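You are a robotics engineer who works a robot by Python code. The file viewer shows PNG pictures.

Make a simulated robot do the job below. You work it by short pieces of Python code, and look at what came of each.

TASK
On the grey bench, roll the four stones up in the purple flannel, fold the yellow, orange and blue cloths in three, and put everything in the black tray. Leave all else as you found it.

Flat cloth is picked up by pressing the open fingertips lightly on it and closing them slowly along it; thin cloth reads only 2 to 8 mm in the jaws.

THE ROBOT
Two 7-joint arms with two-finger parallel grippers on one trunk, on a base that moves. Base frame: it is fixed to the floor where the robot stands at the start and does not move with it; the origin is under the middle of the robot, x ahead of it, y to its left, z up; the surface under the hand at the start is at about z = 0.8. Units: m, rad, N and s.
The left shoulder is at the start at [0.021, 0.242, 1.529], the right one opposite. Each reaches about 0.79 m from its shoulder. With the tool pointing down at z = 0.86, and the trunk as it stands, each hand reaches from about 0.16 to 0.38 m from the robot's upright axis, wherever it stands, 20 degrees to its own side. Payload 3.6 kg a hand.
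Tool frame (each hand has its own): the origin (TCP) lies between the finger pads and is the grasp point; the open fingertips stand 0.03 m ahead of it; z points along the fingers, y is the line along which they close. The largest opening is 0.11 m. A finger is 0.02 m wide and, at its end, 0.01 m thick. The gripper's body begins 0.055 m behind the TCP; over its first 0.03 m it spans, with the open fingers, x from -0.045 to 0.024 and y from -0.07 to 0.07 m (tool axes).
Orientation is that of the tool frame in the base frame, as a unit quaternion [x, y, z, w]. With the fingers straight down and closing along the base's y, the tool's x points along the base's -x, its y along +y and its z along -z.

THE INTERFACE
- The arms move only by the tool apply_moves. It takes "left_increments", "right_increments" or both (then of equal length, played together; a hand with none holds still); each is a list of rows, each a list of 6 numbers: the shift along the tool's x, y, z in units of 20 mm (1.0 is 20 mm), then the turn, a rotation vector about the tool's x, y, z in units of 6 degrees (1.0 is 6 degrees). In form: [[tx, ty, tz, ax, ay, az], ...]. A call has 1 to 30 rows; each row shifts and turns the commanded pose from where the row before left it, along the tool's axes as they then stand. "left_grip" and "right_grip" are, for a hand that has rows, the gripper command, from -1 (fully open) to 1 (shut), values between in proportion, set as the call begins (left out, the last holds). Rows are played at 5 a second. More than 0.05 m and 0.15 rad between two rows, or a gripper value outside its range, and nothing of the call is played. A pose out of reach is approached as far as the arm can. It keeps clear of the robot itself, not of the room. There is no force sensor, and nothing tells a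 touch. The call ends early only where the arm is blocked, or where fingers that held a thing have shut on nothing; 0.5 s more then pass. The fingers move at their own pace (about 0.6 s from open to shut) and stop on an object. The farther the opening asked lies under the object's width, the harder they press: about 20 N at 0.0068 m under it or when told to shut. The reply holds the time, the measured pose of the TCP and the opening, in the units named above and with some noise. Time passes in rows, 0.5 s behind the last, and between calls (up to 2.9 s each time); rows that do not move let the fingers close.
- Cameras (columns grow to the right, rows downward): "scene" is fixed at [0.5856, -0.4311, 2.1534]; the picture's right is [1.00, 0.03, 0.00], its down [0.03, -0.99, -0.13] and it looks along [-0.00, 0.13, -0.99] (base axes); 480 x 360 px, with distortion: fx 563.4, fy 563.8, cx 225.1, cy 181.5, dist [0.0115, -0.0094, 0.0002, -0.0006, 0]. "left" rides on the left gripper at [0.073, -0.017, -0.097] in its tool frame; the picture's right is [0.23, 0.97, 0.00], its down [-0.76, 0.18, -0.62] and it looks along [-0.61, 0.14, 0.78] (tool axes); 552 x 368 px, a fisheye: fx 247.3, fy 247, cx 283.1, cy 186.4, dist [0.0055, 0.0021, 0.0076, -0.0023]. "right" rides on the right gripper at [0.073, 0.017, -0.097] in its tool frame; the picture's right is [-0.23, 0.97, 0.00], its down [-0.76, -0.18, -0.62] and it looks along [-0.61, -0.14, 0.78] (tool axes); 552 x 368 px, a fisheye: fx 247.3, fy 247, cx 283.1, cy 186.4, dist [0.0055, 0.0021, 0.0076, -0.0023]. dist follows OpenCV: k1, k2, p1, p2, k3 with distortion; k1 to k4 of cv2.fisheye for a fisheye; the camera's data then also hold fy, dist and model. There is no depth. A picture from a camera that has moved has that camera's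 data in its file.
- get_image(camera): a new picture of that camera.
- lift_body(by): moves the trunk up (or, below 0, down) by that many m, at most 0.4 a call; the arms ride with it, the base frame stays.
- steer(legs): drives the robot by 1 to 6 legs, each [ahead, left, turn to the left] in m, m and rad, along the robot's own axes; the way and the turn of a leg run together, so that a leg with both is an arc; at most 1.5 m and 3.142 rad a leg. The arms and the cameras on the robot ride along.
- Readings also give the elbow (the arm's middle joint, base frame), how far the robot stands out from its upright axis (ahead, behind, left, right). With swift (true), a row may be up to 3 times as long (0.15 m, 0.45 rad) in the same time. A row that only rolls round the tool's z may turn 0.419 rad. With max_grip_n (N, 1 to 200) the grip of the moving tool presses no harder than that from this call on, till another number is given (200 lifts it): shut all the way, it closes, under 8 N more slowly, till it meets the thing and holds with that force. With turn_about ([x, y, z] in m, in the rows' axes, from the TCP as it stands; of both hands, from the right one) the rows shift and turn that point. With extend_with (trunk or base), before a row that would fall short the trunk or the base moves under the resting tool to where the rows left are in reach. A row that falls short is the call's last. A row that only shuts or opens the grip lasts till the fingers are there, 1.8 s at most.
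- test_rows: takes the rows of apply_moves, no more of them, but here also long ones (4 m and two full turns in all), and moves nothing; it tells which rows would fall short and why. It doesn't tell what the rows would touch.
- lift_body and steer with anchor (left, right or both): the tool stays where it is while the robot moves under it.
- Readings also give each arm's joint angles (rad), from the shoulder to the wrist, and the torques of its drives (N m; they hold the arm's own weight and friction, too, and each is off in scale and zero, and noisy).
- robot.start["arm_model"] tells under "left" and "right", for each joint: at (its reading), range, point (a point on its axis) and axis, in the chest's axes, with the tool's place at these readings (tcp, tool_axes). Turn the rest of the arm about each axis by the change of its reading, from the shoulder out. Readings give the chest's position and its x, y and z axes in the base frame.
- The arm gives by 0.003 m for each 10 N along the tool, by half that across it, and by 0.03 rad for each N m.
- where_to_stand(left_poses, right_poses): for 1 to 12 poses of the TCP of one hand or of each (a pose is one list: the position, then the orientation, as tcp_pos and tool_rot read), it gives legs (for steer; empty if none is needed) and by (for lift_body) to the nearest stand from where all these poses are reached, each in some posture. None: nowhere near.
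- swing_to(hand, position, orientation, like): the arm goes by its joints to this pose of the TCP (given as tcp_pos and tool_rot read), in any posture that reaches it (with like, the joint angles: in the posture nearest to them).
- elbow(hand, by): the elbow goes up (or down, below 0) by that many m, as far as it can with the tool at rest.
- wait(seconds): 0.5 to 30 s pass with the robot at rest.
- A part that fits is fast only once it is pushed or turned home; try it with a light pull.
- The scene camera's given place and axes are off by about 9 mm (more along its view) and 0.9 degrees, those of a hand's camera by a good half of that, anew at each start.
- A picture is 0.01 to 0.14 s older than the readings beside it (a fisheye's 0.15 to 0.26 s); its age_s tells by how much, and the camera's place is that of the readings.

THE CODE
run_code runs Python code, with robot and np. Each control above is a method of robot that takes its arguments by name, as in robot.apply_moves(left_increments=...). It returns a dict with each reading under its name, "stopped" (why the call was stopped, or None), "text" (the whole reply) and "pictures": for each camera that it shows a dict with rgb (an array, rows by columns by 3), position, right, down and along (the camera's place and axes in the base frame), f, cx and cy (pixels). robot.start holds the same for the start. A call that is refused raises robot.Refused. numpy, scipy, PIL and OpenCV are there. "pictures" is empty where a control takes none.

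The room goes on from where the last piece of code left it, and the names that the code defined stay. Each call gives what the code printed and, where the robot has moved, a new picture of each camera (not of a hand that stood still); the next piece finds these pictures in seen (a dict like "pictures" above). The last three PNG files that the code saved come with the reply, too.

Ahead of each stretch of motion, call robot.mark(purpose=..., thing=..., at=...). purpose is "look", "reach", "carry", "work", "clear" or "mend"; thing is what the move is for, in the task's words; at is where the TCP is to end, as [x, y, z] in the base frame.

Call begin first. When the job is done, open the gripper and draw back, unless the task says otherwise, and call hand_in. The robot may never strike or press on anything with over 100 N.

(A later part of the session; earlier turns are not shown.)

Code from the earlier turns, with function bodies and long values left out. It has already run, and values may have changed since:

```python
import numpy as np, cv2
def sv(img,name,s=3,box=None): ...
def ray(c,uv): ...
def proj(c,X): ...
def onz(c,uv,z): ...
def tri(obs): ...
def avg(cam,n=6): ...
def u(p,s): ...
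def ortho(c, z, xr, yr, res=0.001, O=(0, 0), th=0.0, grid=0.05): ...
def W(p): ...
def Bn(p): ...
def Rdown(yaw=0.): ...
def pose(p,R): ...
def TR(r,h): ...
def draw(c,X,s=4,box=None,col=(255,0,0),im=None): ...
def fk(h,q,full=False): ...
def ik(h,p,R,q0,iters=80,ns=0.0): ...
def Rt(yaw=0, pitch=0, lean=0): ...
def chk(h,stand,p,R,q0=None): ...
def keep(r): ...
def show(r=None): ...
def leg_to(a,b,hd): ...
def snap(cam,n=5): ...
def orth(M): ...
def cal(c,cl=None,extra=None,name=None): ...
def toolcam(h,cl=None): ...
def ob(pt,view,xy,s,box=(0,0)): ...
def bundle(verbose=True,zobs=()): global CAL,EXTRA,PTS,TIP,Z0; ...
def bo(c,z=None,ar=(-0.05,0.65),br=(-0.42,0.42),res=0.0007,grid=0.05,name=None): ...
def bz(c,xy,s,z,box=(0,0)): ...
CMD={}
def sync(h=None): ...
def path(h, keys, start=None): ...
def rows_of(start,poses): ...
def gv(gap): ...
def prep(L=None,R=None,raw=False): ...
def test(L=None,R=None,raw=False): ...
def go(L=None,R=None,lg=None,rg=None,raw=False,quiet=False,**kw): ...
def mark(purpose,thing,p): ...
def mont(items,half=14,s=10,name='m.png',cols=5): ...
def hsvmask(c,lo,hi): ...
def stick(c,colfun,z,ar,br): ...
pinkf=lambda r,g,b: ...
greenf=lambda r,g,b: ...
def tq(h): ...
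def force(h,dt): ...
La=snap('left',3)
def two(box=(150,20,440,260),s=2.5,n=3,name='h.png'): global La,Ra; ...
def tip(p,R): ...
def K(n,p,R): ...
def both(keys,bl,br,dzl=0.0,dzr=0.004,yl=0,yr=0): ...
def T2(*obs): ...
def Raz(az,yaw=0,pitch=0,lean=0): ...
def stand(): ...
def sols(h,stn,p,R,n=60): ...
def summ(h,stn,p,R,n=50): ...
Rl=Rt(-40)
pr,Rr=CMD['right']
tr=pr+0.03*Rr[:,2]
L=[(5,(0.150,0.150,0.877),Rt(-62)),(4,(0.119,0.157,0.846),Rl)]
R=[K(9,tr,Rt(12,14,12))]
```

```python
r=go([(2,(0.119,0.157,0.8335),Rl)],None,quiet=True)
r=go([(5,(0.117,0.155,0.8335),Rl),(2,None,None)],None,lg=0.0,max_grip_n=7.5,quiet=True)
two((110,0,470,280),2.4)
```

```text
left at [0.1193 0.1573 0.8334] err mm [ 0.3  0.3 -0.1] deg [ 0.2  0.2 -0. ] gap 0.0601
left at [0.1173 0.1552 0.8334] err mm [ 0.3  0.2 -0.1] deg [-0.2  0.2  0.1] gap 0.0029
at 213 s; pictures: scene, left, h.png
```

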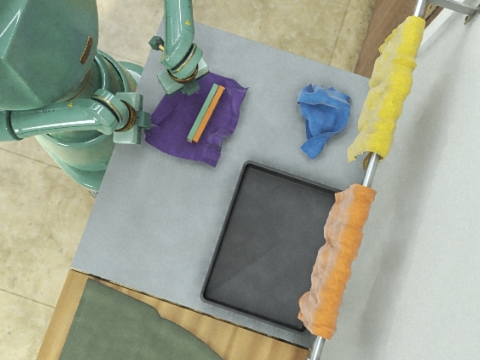

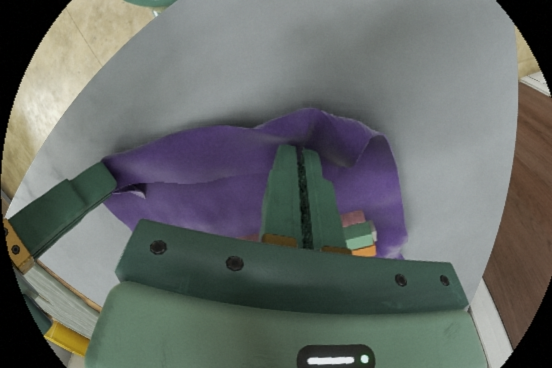

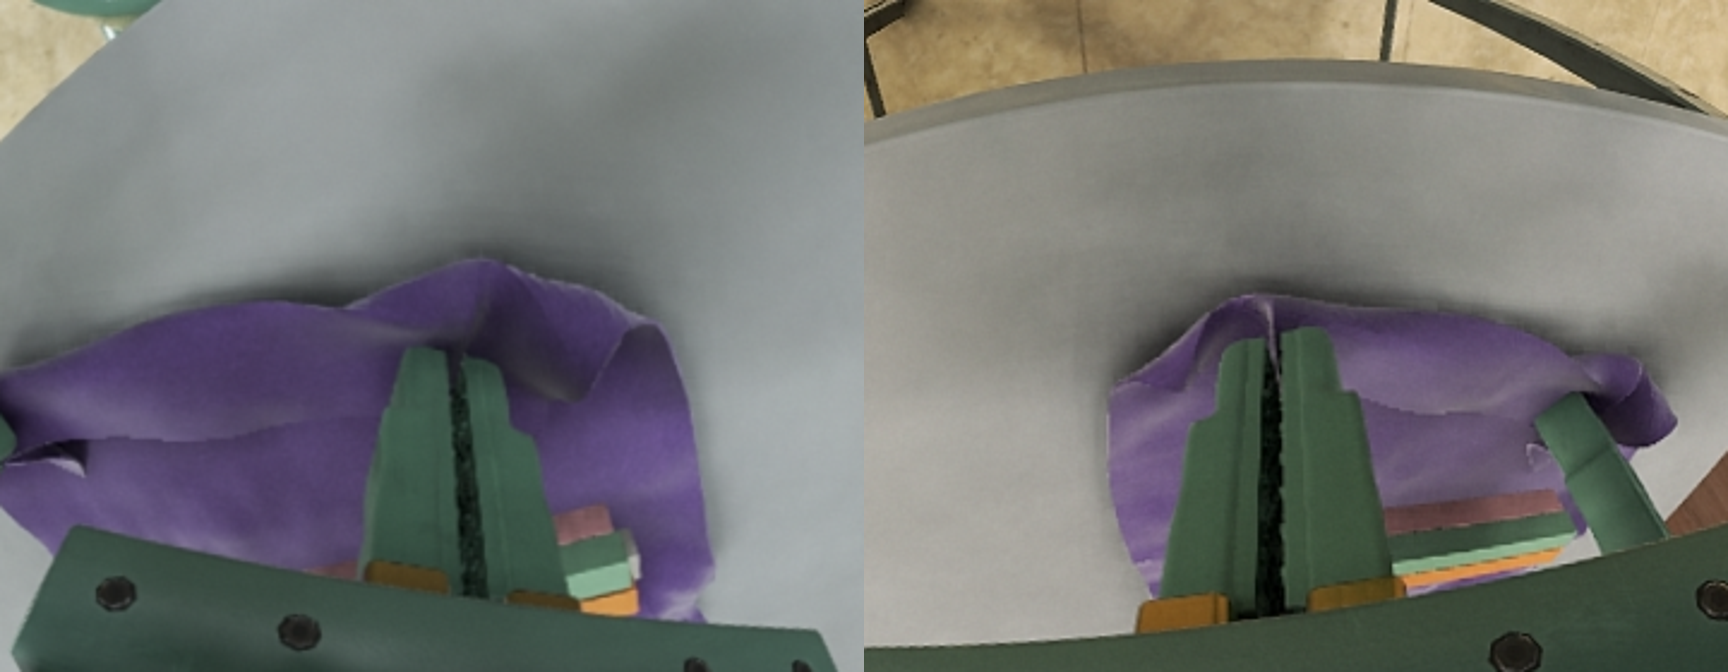

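```python
AZ=-8.6
ax=np.array([np.cos(np.radians(AZ)),np.sin(np.radians(AZ)),0]); bx=np.array([-ax[1],ax[0],0])
C0=np.array([0.185,0.108,0])  # stack centre
def P(u_,v_,z): return C0+u_*ax+v_*bx+np.array([0,0,z])
vl,vr=0.058,-0.078
Lk=[K(4,P(-0.058,0.048,0.842),Raz(AZ,-16,0,-3)),K(4,P(-0.02,vl,0.856),Raz(AZ,0,-4,-6)),K(3,P(0.012,vl,0.845),Raz(AZ,0,-10,-6)),K(3,P(0.025,vl,0.818),Raz(AZ,0,-15,-6))]
Rk=[K(4,P(-0.075,-0.080,0.845),Raz(AZ,16,8,10)),K(4,P(-0.02,vr,0.858),Raz(AZ,10,-2,8)),K(3,P(0.012,vr,0.848),Raz(AZ,6,-10,6)),K(3,P(0.025,vr,0.821),Raz(AZ,6,-15,6))]
print(P(-0.058,0.048,0),P(-0.075,-0.08,0),P(0.025,vl,0),P(0.025,vr,0))
t=test(Lk,Rk)
```

```text
[0.1348 0.1641 0.    ] [0.0989 0.0401 0.    ] [0.2184 0.1616 0.    ] [0.1981 0.0271 0.    ]
TEST every row is in reach
at 213 s; pictures: scene
```

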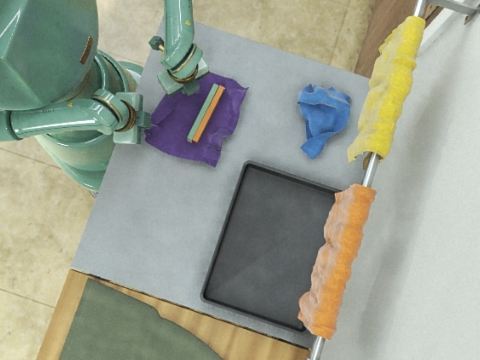

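```python
mark('work','purple flannel, drape over the stones',P(0.025,vl,0.848))
r=go(Lk[:2],Rk[:2],max_grip_n=20,lg=0,rg=0)
two((60,0,500,300),2.0); S=snap('scene',4)
m=bo(S,0.803,(-0.03,0.33),(-0.1,0.33),0.0005,name='s.png')
```

```text
left at [0.1766 0.1704 0.8855] err mm [ 0.2 -0.7 -0.3] deg [-0.3  0.2  0.1] gap 0.0025
right at [0.1538 0.0311 0.8884] err mm [-0.2  1.5  0.7] deg [ 0.2 -0.1  0.1] gap 0.0029
left B [0.1766 0.1704 0.8855] z [-0.087 -0.098 -0.991] y [ 0.14   0.984 -0.11 ] gap 0.0025 q [0.73, 0.32, -1.04, 1.62, 1.54, -2.05, 1.57] elb [0.02 0.42 1.06]
right B [0.1538 0.0311 0.8884] z [-0.011  0.146 -0.989] y [-0.023  0.989  0.146] gap 0.0029 q [0.24, -0.09, -0.38, 1.8, 2.27, 2.52, 2.54] elb [-0.1  -0.1   0.99]
t 215.0 base [-0.219  0.108] -0.4 chest z 1.289 out [0.47, 0.3, 0.39, 0.3] stopped None
at 215 s; pictures: scene, right, left, h.png, s.png
```

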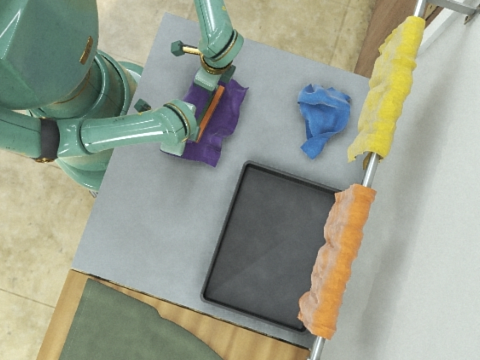

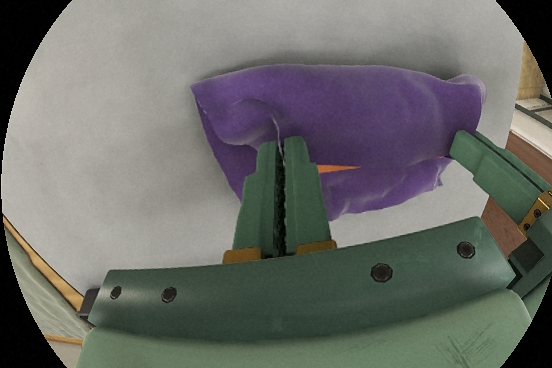

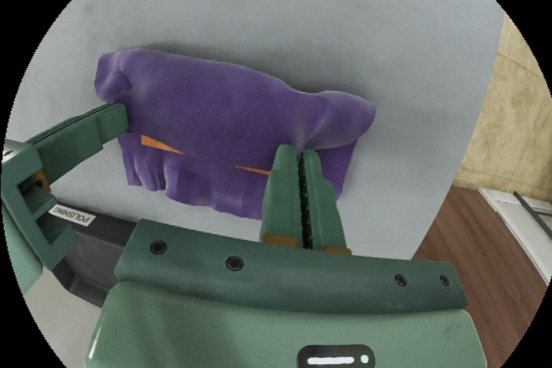

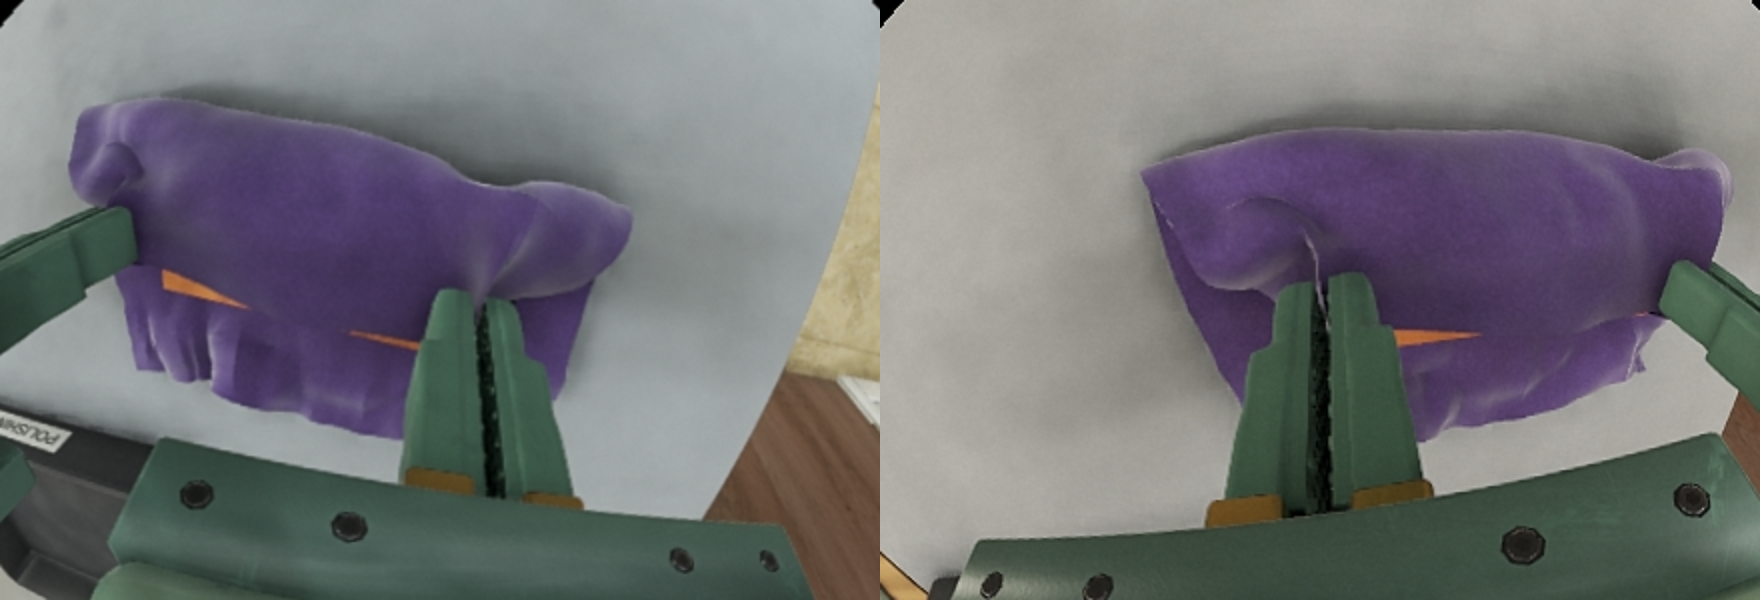

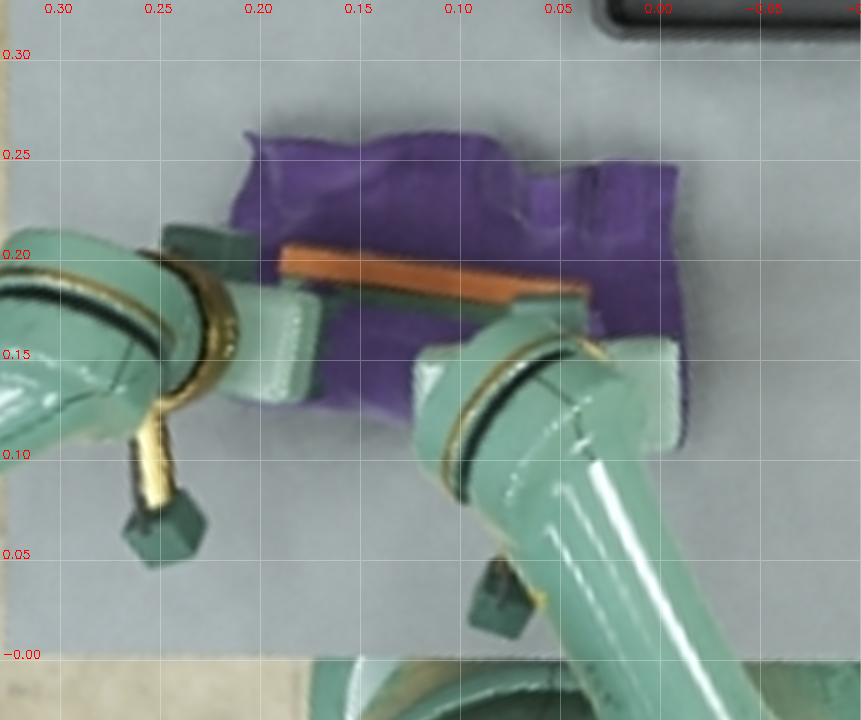

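```python
r=go(Lk[2:],Rk[2:])
two((60,0,500,300),2.0); S=snap('scene',4)
m=bo(S,0.803,(-0.03,0.33),(-0.1,0.33),0.0005,name='s.png')
```

```text
left at [0.2265 0.1624 0.8473] err mm [ 0.  -1.2  0.5] deg [-0.2  0.3 -0.1] gap 0.0025
right at [0.2055 0.0245 0.8508] err mm [0.3 1.7 1. ] deg [ 0.4  0.1 -0.2] gap 0.0029
left B [0.2265 0.1624 0.8473] z [-0.275 -0.067 -0.959] y [ 0.123  0.987 -0.104] gap 0.0025 q [0.86, 0.1, -1.01, 1.03, 1.6, -2.01, 1.27] elb [0.06 0.35 1.08]
right B [0.2055 0.0245 0.8508] z [-0.241  0.149 -0.959] y [0.079 0.988 0.134] gap 0.0029 q [0.49, -0.18, -0.2, 1.28, 2.31, 2.47, 2.53] elb [-0.03 -0.07  1.02]
t 216.7 base [-0.219  0.108] -0.4 chest z 1.2889 out [0.56, 0.3, 0.32, 0.3] stopped None
at 217 s; pictures: scene, right, left, h.png, s.png
```

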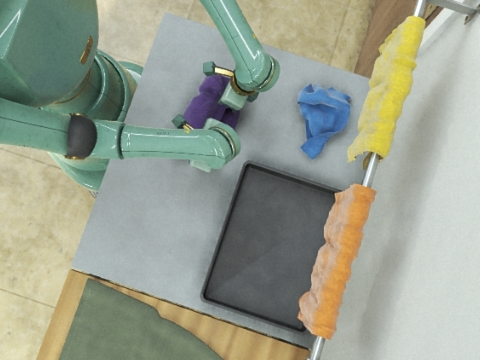

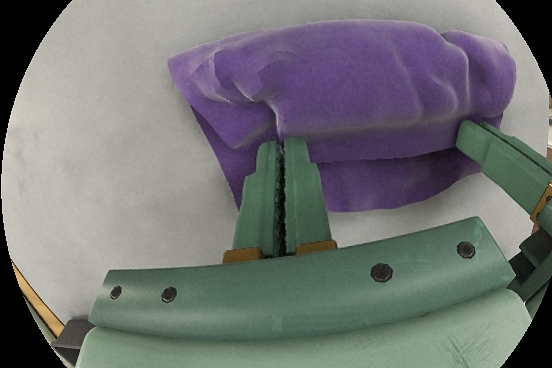

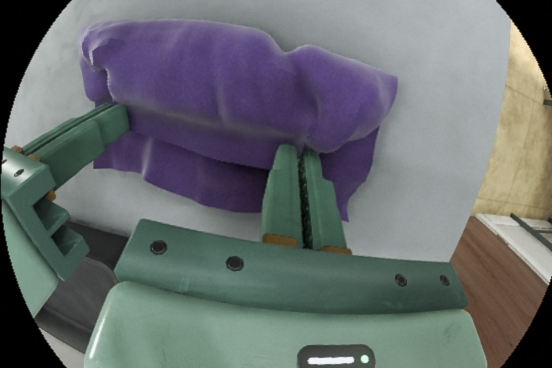

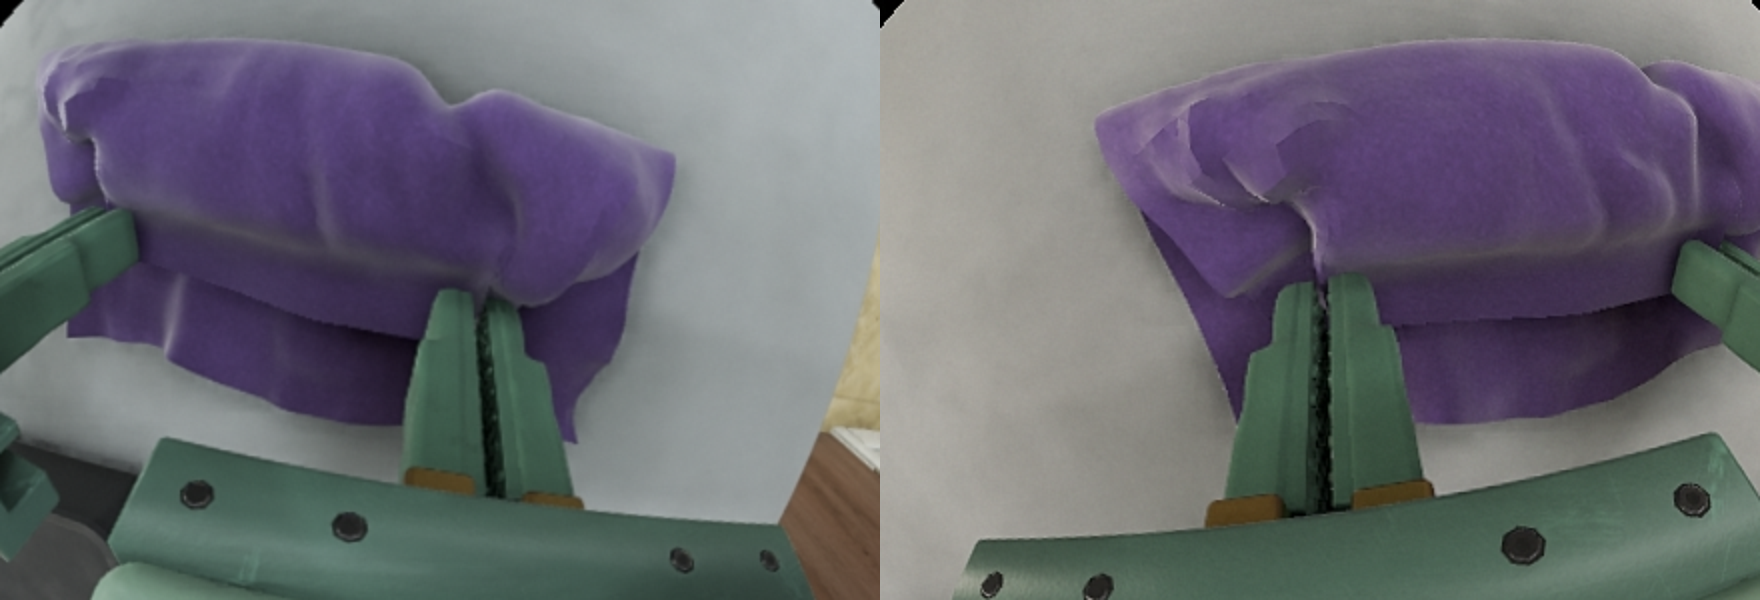

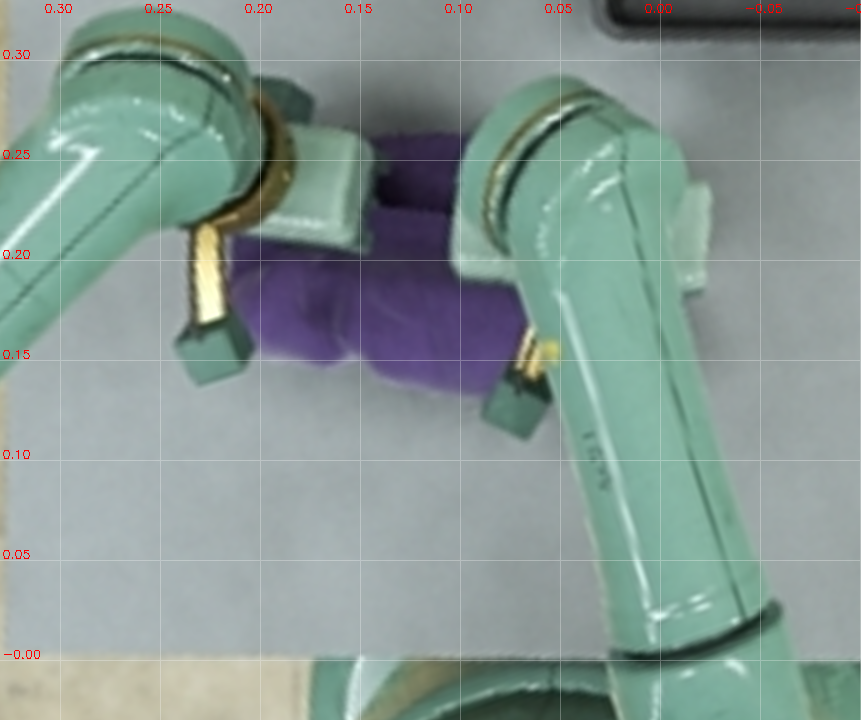

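```python
mark('clear','purple flannel',P(0.0,0.0,0.895))
Lk=[K(2,P(0.026,vl+0.004,0.819),Raz(AZ,0,-15,-6)),K(3,P(0.032,vl+0.010,0.858),Raz(AZ,-8,-12,-4)),K(7,P(0.018,0.045,0.872),Raz(AZ,-55,-3,0)),K(6,P(0.0,0.0,0.866),Raz(AZ,-90))]
Rk=[K(2,P(0.026,vr-0.004,0.822),Raz(AZ,6,-15,6)),K(3,P(0.034,vr-0.016,0.862),Raz(AZ,8,-12,6)),K(7,P(0.045,-0.135,0.868),Raz(AZ,14,-4,6)),K(6,P(0.05,-0.165,0.862),Raz(AZ,16,0,6))]
t=test(Lk,Rk)
if 'every row' in t:
    r=go(Lk,Rk,lg=0.05,rg=0.05)
    two((60,0,500,300),2.0); S=snap('scene',4)
    m=bo(S,0.803,(-0.03,0.33),(-0.1,0.33),0.0005,name='s.png')
    m=bo(La,0.828,(0.08,0.3),(-0.04,0.24),0.00035,grid=0.02,name='l.png')
```

```text
TEST every row is in reach
left at [0.1855 0.1076 0.8956] err mm [ 0.5 -0.4 -0.4] deg [ 0.1  0.2 -0. ] gap 0.0503
right at [ 0.2097 -0.0657  0.8923] err mm [0.4 0.  0.5] deg [-0.1  0.2 -0.1] gap 0.0504
left B [0.1855 0.1076 0.8956] z [-0.004  0.001 -1.   ] y [ 0.989 -0.15  -0.004] gap 0.0503 q [0.83, 0.13, -1.16, 1.49, 1.47, -2.12, 0.14] elb [0.05 0.36 1.07]
right B [ 0.2097 -0.0657  0.8923] z [ 0.013  0.101 -0.995] y [-0.127  0.987  0.098] gap 0.0504 q [0.36, 0.06, -0.22, 1.7, 2.38, 2.5, 2.31] elb [-0.06 -0.15  1.  ]
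t 220.7 base [-0.219  0.108] -0.4 chest z 1.2889 out [0.49, 0.3, 0.32, 0.31] stopped None
at 221 s; pictures: scene, right, left, h.png, s.png, l.png
```

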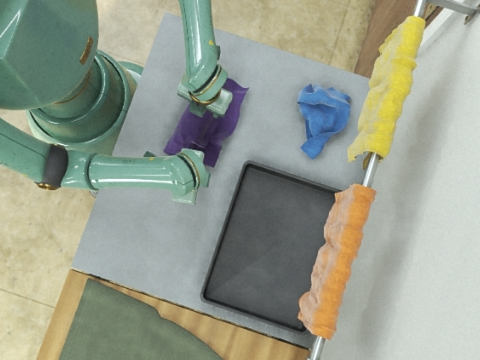

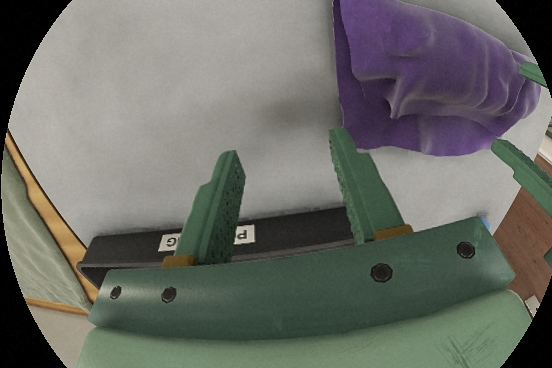

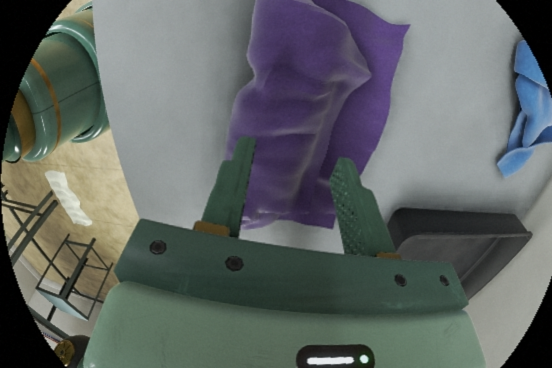

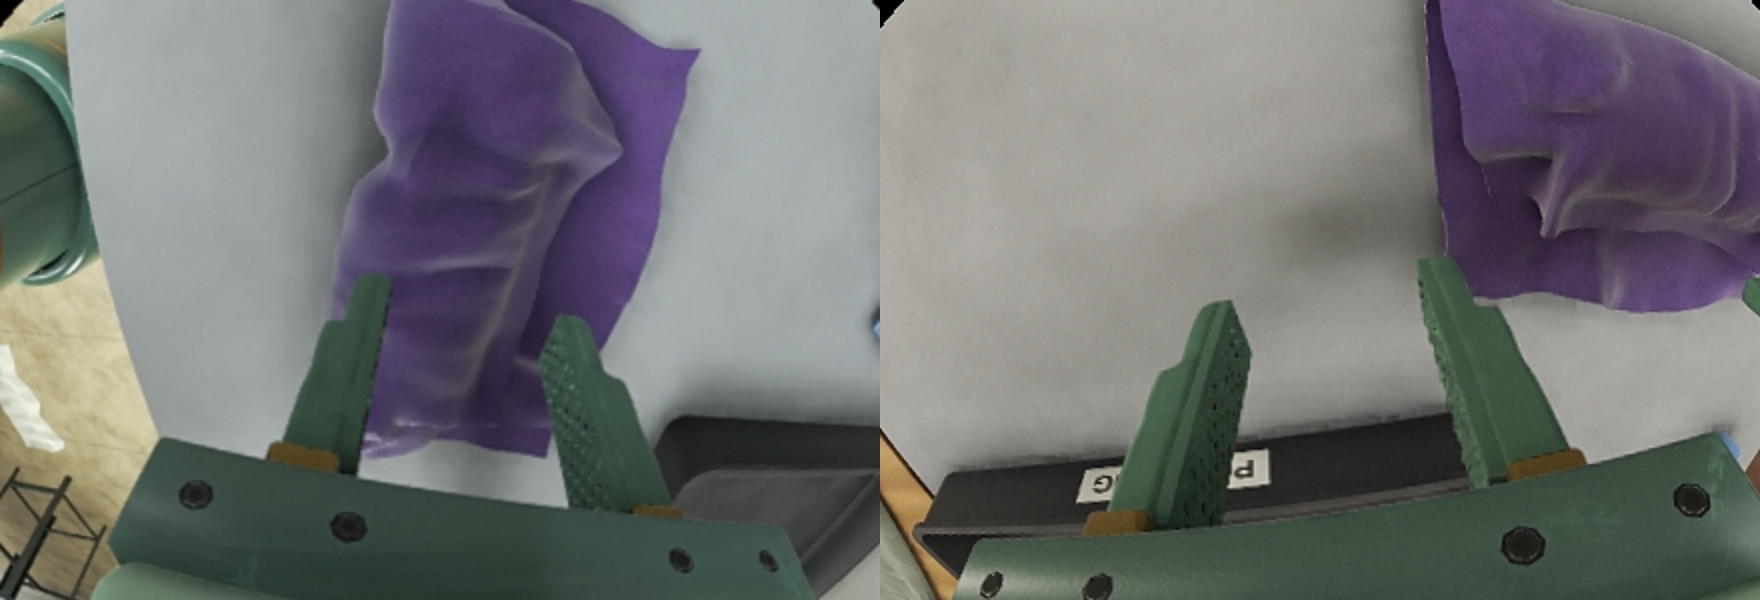

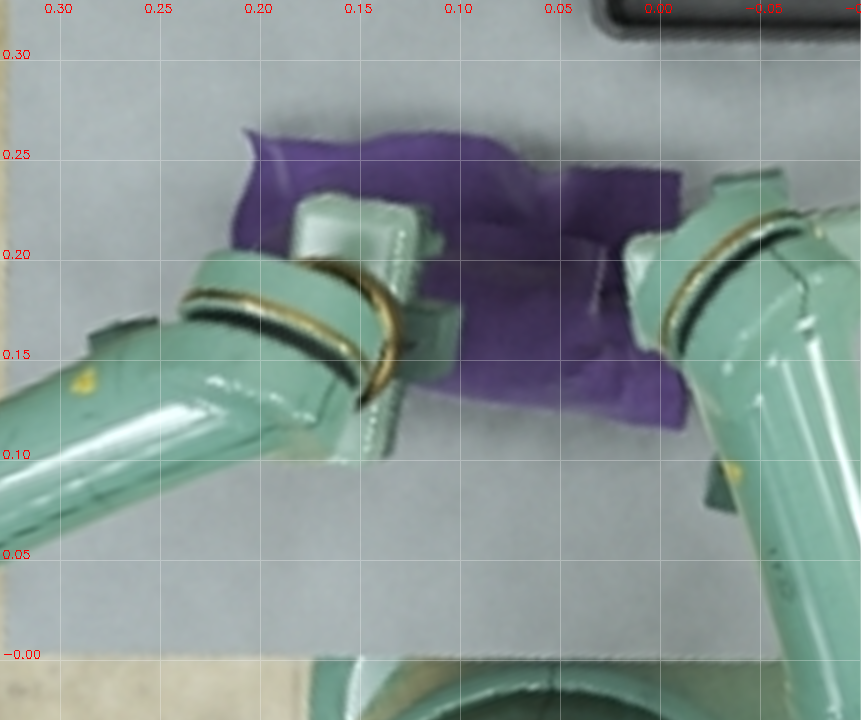

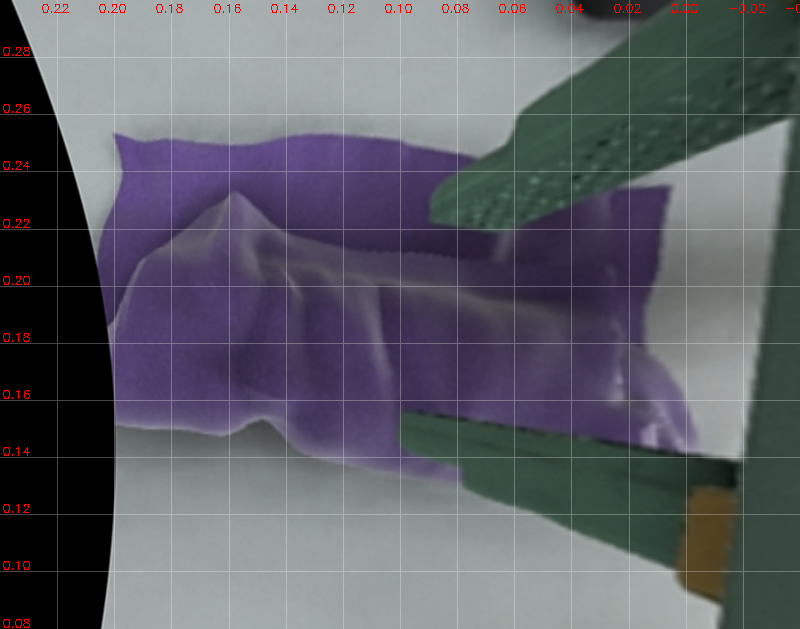

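```python
def farK(n,u_,z,pitch,gap=0.042):
    R_=Raz(AZ,-90,pitch); F=P(u_,0,z)
    return (n,F-gap/2*R_[:,1]-0.03*R_[:,2],R_)
mark('reach','covered stones in the purple flannel',P(0,0,0.8335))
Lk=[farK(3,0.0225,0.838,-12),farK(4,0.021,0.8050,-13),farK(4,0.021,0.8030,0)]
print([k[1].round(4) for k in Lk])
t=test(Lk)
if 'every row' in t:
    r=go(Lk,None,lg=0.042)
    two((60,0,552,300),1.9)
    sv(La['rgb'],'l3.png',4,(150,0,450,260))
```

```text
[array([0.1931, 0.1068, 0.8717]), array([0.1922, 0.1069, 0.839 ]), array([0.185, 0.108, 0.833])]
TEST every row is in reach
left at [0.1854 0.1086 0.8327] err mm [ 0.4  0.6 -0.3] deg [ 0.1 -0.1 -0.1] gap 0.0419
left B [0.1854 0.1086 0.8327] z [ 0.001  0.002 -1.   ] y [ 0.989 -0.151  0.001] gap 0.0419 q [0.76, 0.1, -1.19, 1.33, 1.26, -1.88, -0.05] elb [0.03 0.35 1.05]
right B [ 0.2088 -0.0658  0.892 ] z [ 0.014  0.099 -0.995] y [-0.127  0.987  0.096] gap 0.0504 q [0.36, 0.06, -0.22, 1.7, 2.38, 2.5, 2.31] elb [-0.06 -0.15  1.  ]
t 223.3 base [-0.219  0.108] -0.4 chest z 1.2889 out [0.49, 0.3, 0.31, 0.31] stopped None
at 223 s; pictures: scene, left, h.png, l3.png
```

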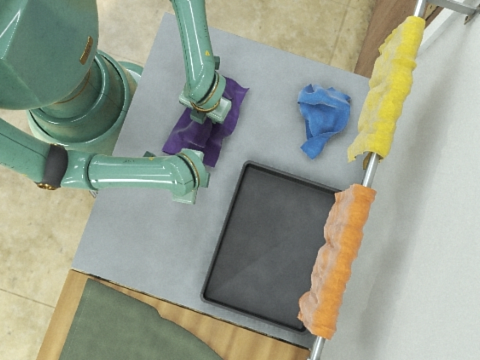

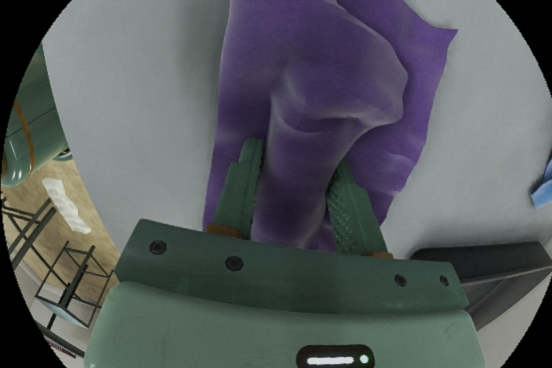

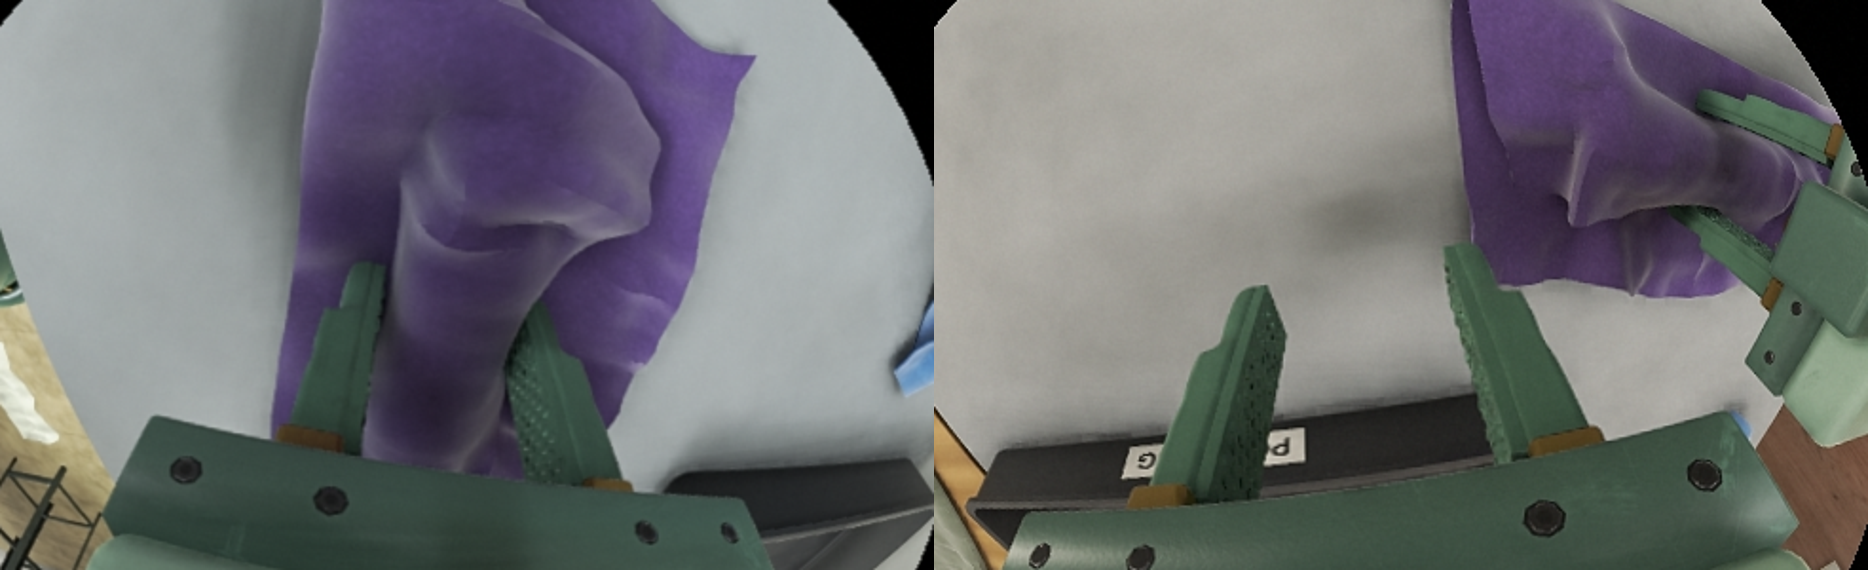

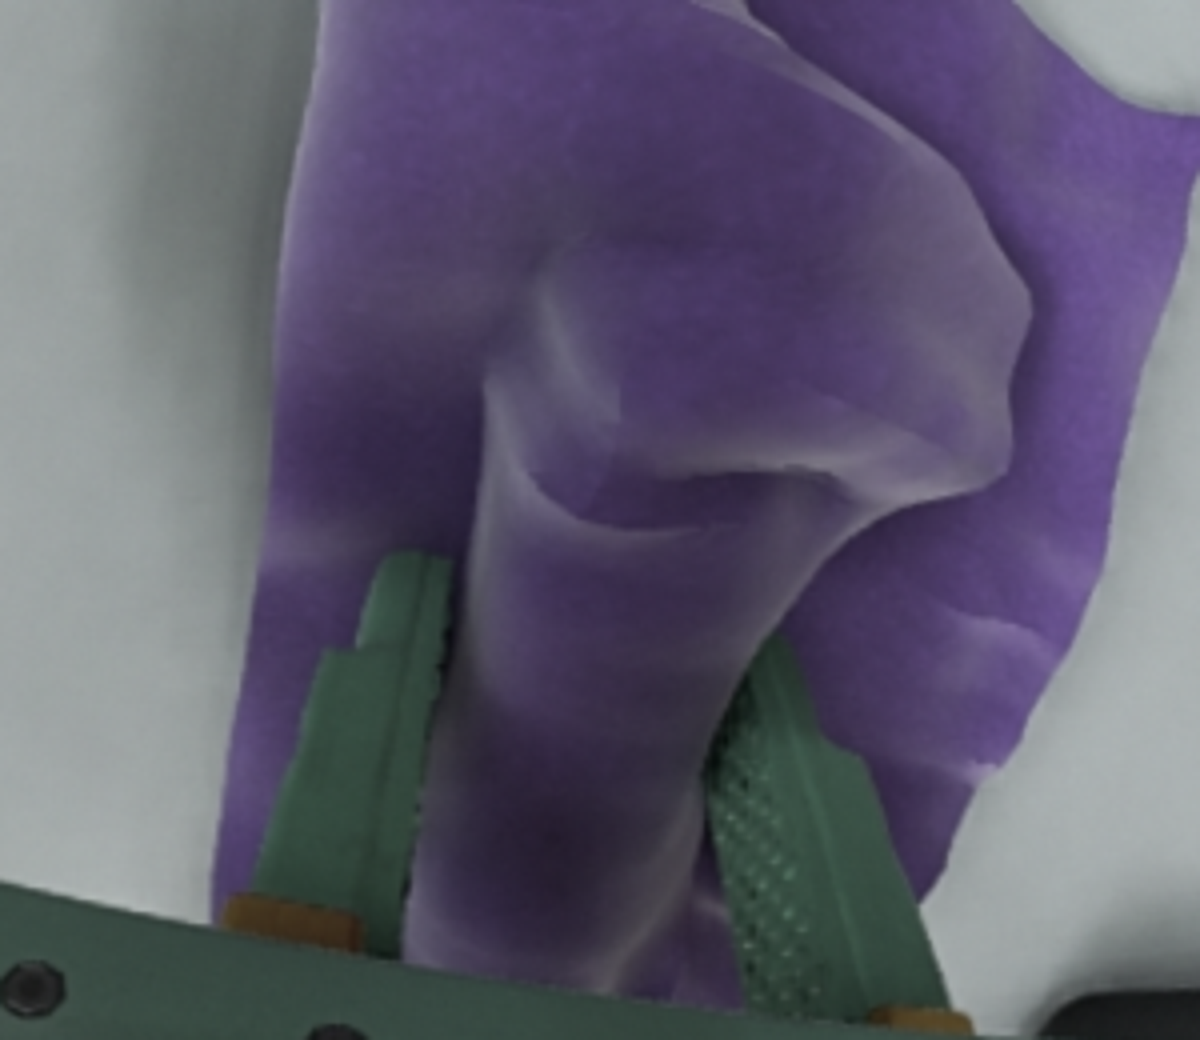

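```python
R9=Raz(AZ,-90)
r=go([(2,P(-0.0005,0,0.8322),R9),(4,None,None)],None,lg=0.0,max_grip_n=7.5,quiet=True)
two((60,0,552,300),1.9)
sv(La['rgb'],'l3.png',4,(150,0,450,260))
```

```text
left at [0.1852 0.1084 0.8328] err mm [0.7 0.4 0.6] deg [-0.1  0.1 -0.1] gap 0.0289
at 226 s; pictures: scene, left, h.png, l3.png
```

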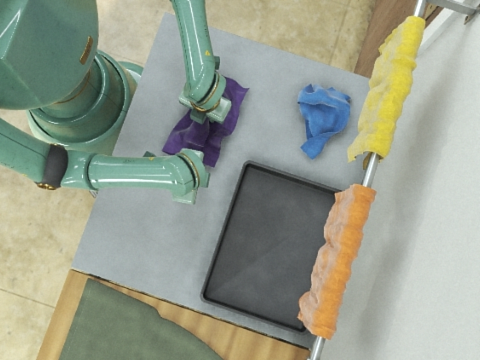

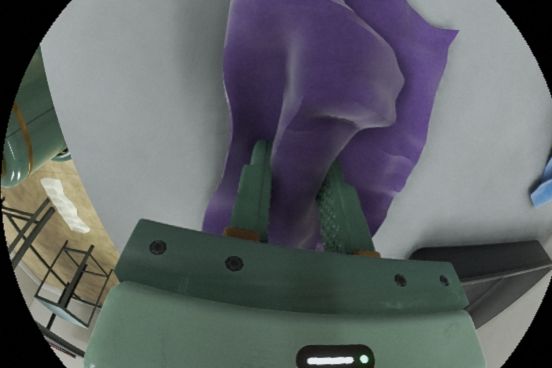

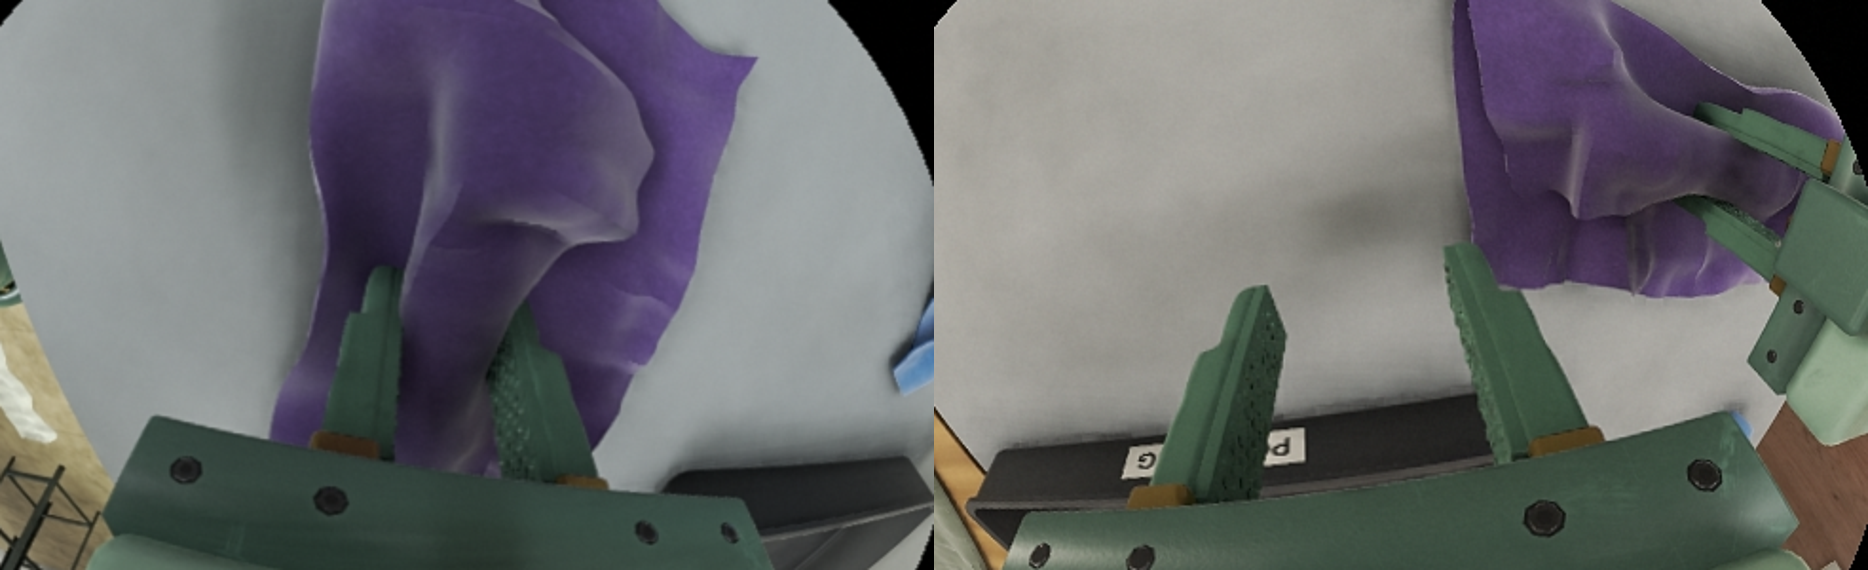

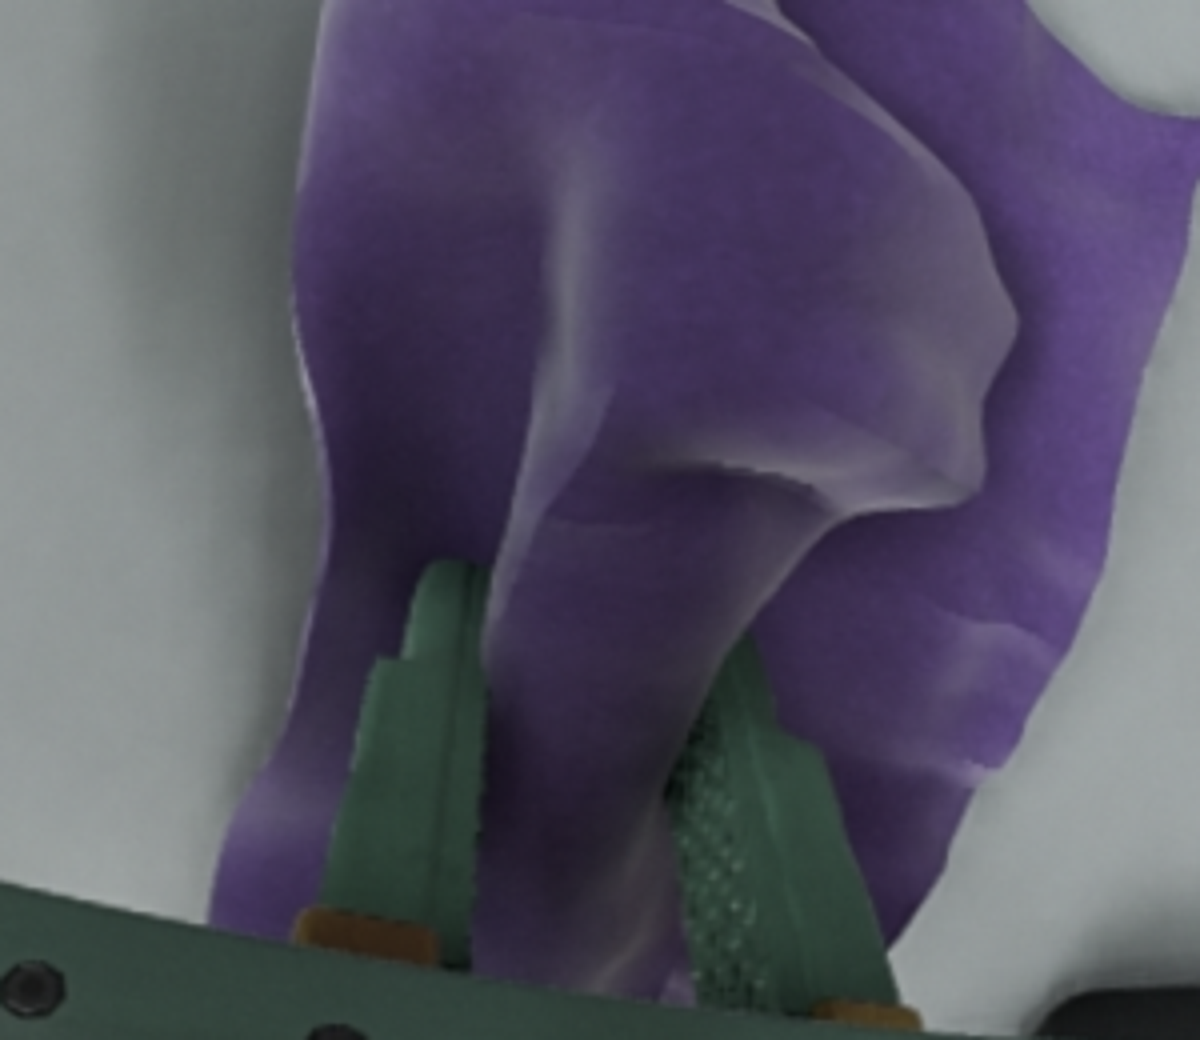

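```python
mark('work','purple flannel, first turn round the stones',P(-0.085,0,0.834))
R5=Raz(-5,-90)
Lk=[(1,None,None),(4,P(-0.004,0,0.864),R9),(3,P(-0.035,0,0.876),Raz(-7,-90)),(3,P(-0.074,-0.003,0.860),R5),(3,P(-0.086,-0.004,0.840),R5)]
t=test(Lk)
if 'every row' in t:
    r=go(Lk,None,lg=0,max_grip_n=18)
    two((60,0,552,300),1.9); S=snap('scene',4)
    m=bo(S,0.803,(-0.03,0.33),(-0.1,0.33),0.0005,name='s.png')
    sv(La['rgb'],'l3.png',3,(130,0,530,300))
```

```text
TEST every row is in reach
left at [0.0997 0.1174 0.8413] err mm [0.3 0.5 1.3] deg [-0.2  0.1 -0.2] gap 0.0026
left B [0.0997 0.1174 0.8413] z [-0.003 -0.003 -1.   ] y [ 0.996 -0.091 -0.002] gap 0.0026 q [0.63, 0.22, -1.25, 1.69, 1.28, -2.04, 0.28] elb [-0.    0.39  1.03]
right B [ 0.2087 -0.066   0.8921] z [ 0.014  0.099 -0.995] y [-0.127  0.987  0.096] gap 0.0504 q [0.36, 0.06, -0.22, 1.7, 2.38, 2.5, 2.31] elb [-0.06 -0.15  1.  ]
t 229.3 base [-0.219  0.108] -0.4 chest z 1.2893 out [0.49, 0.3, 0.34, 0.31] stopped None
at 229 s; pictures: scene, left, h.png, s.png, l3.png
```

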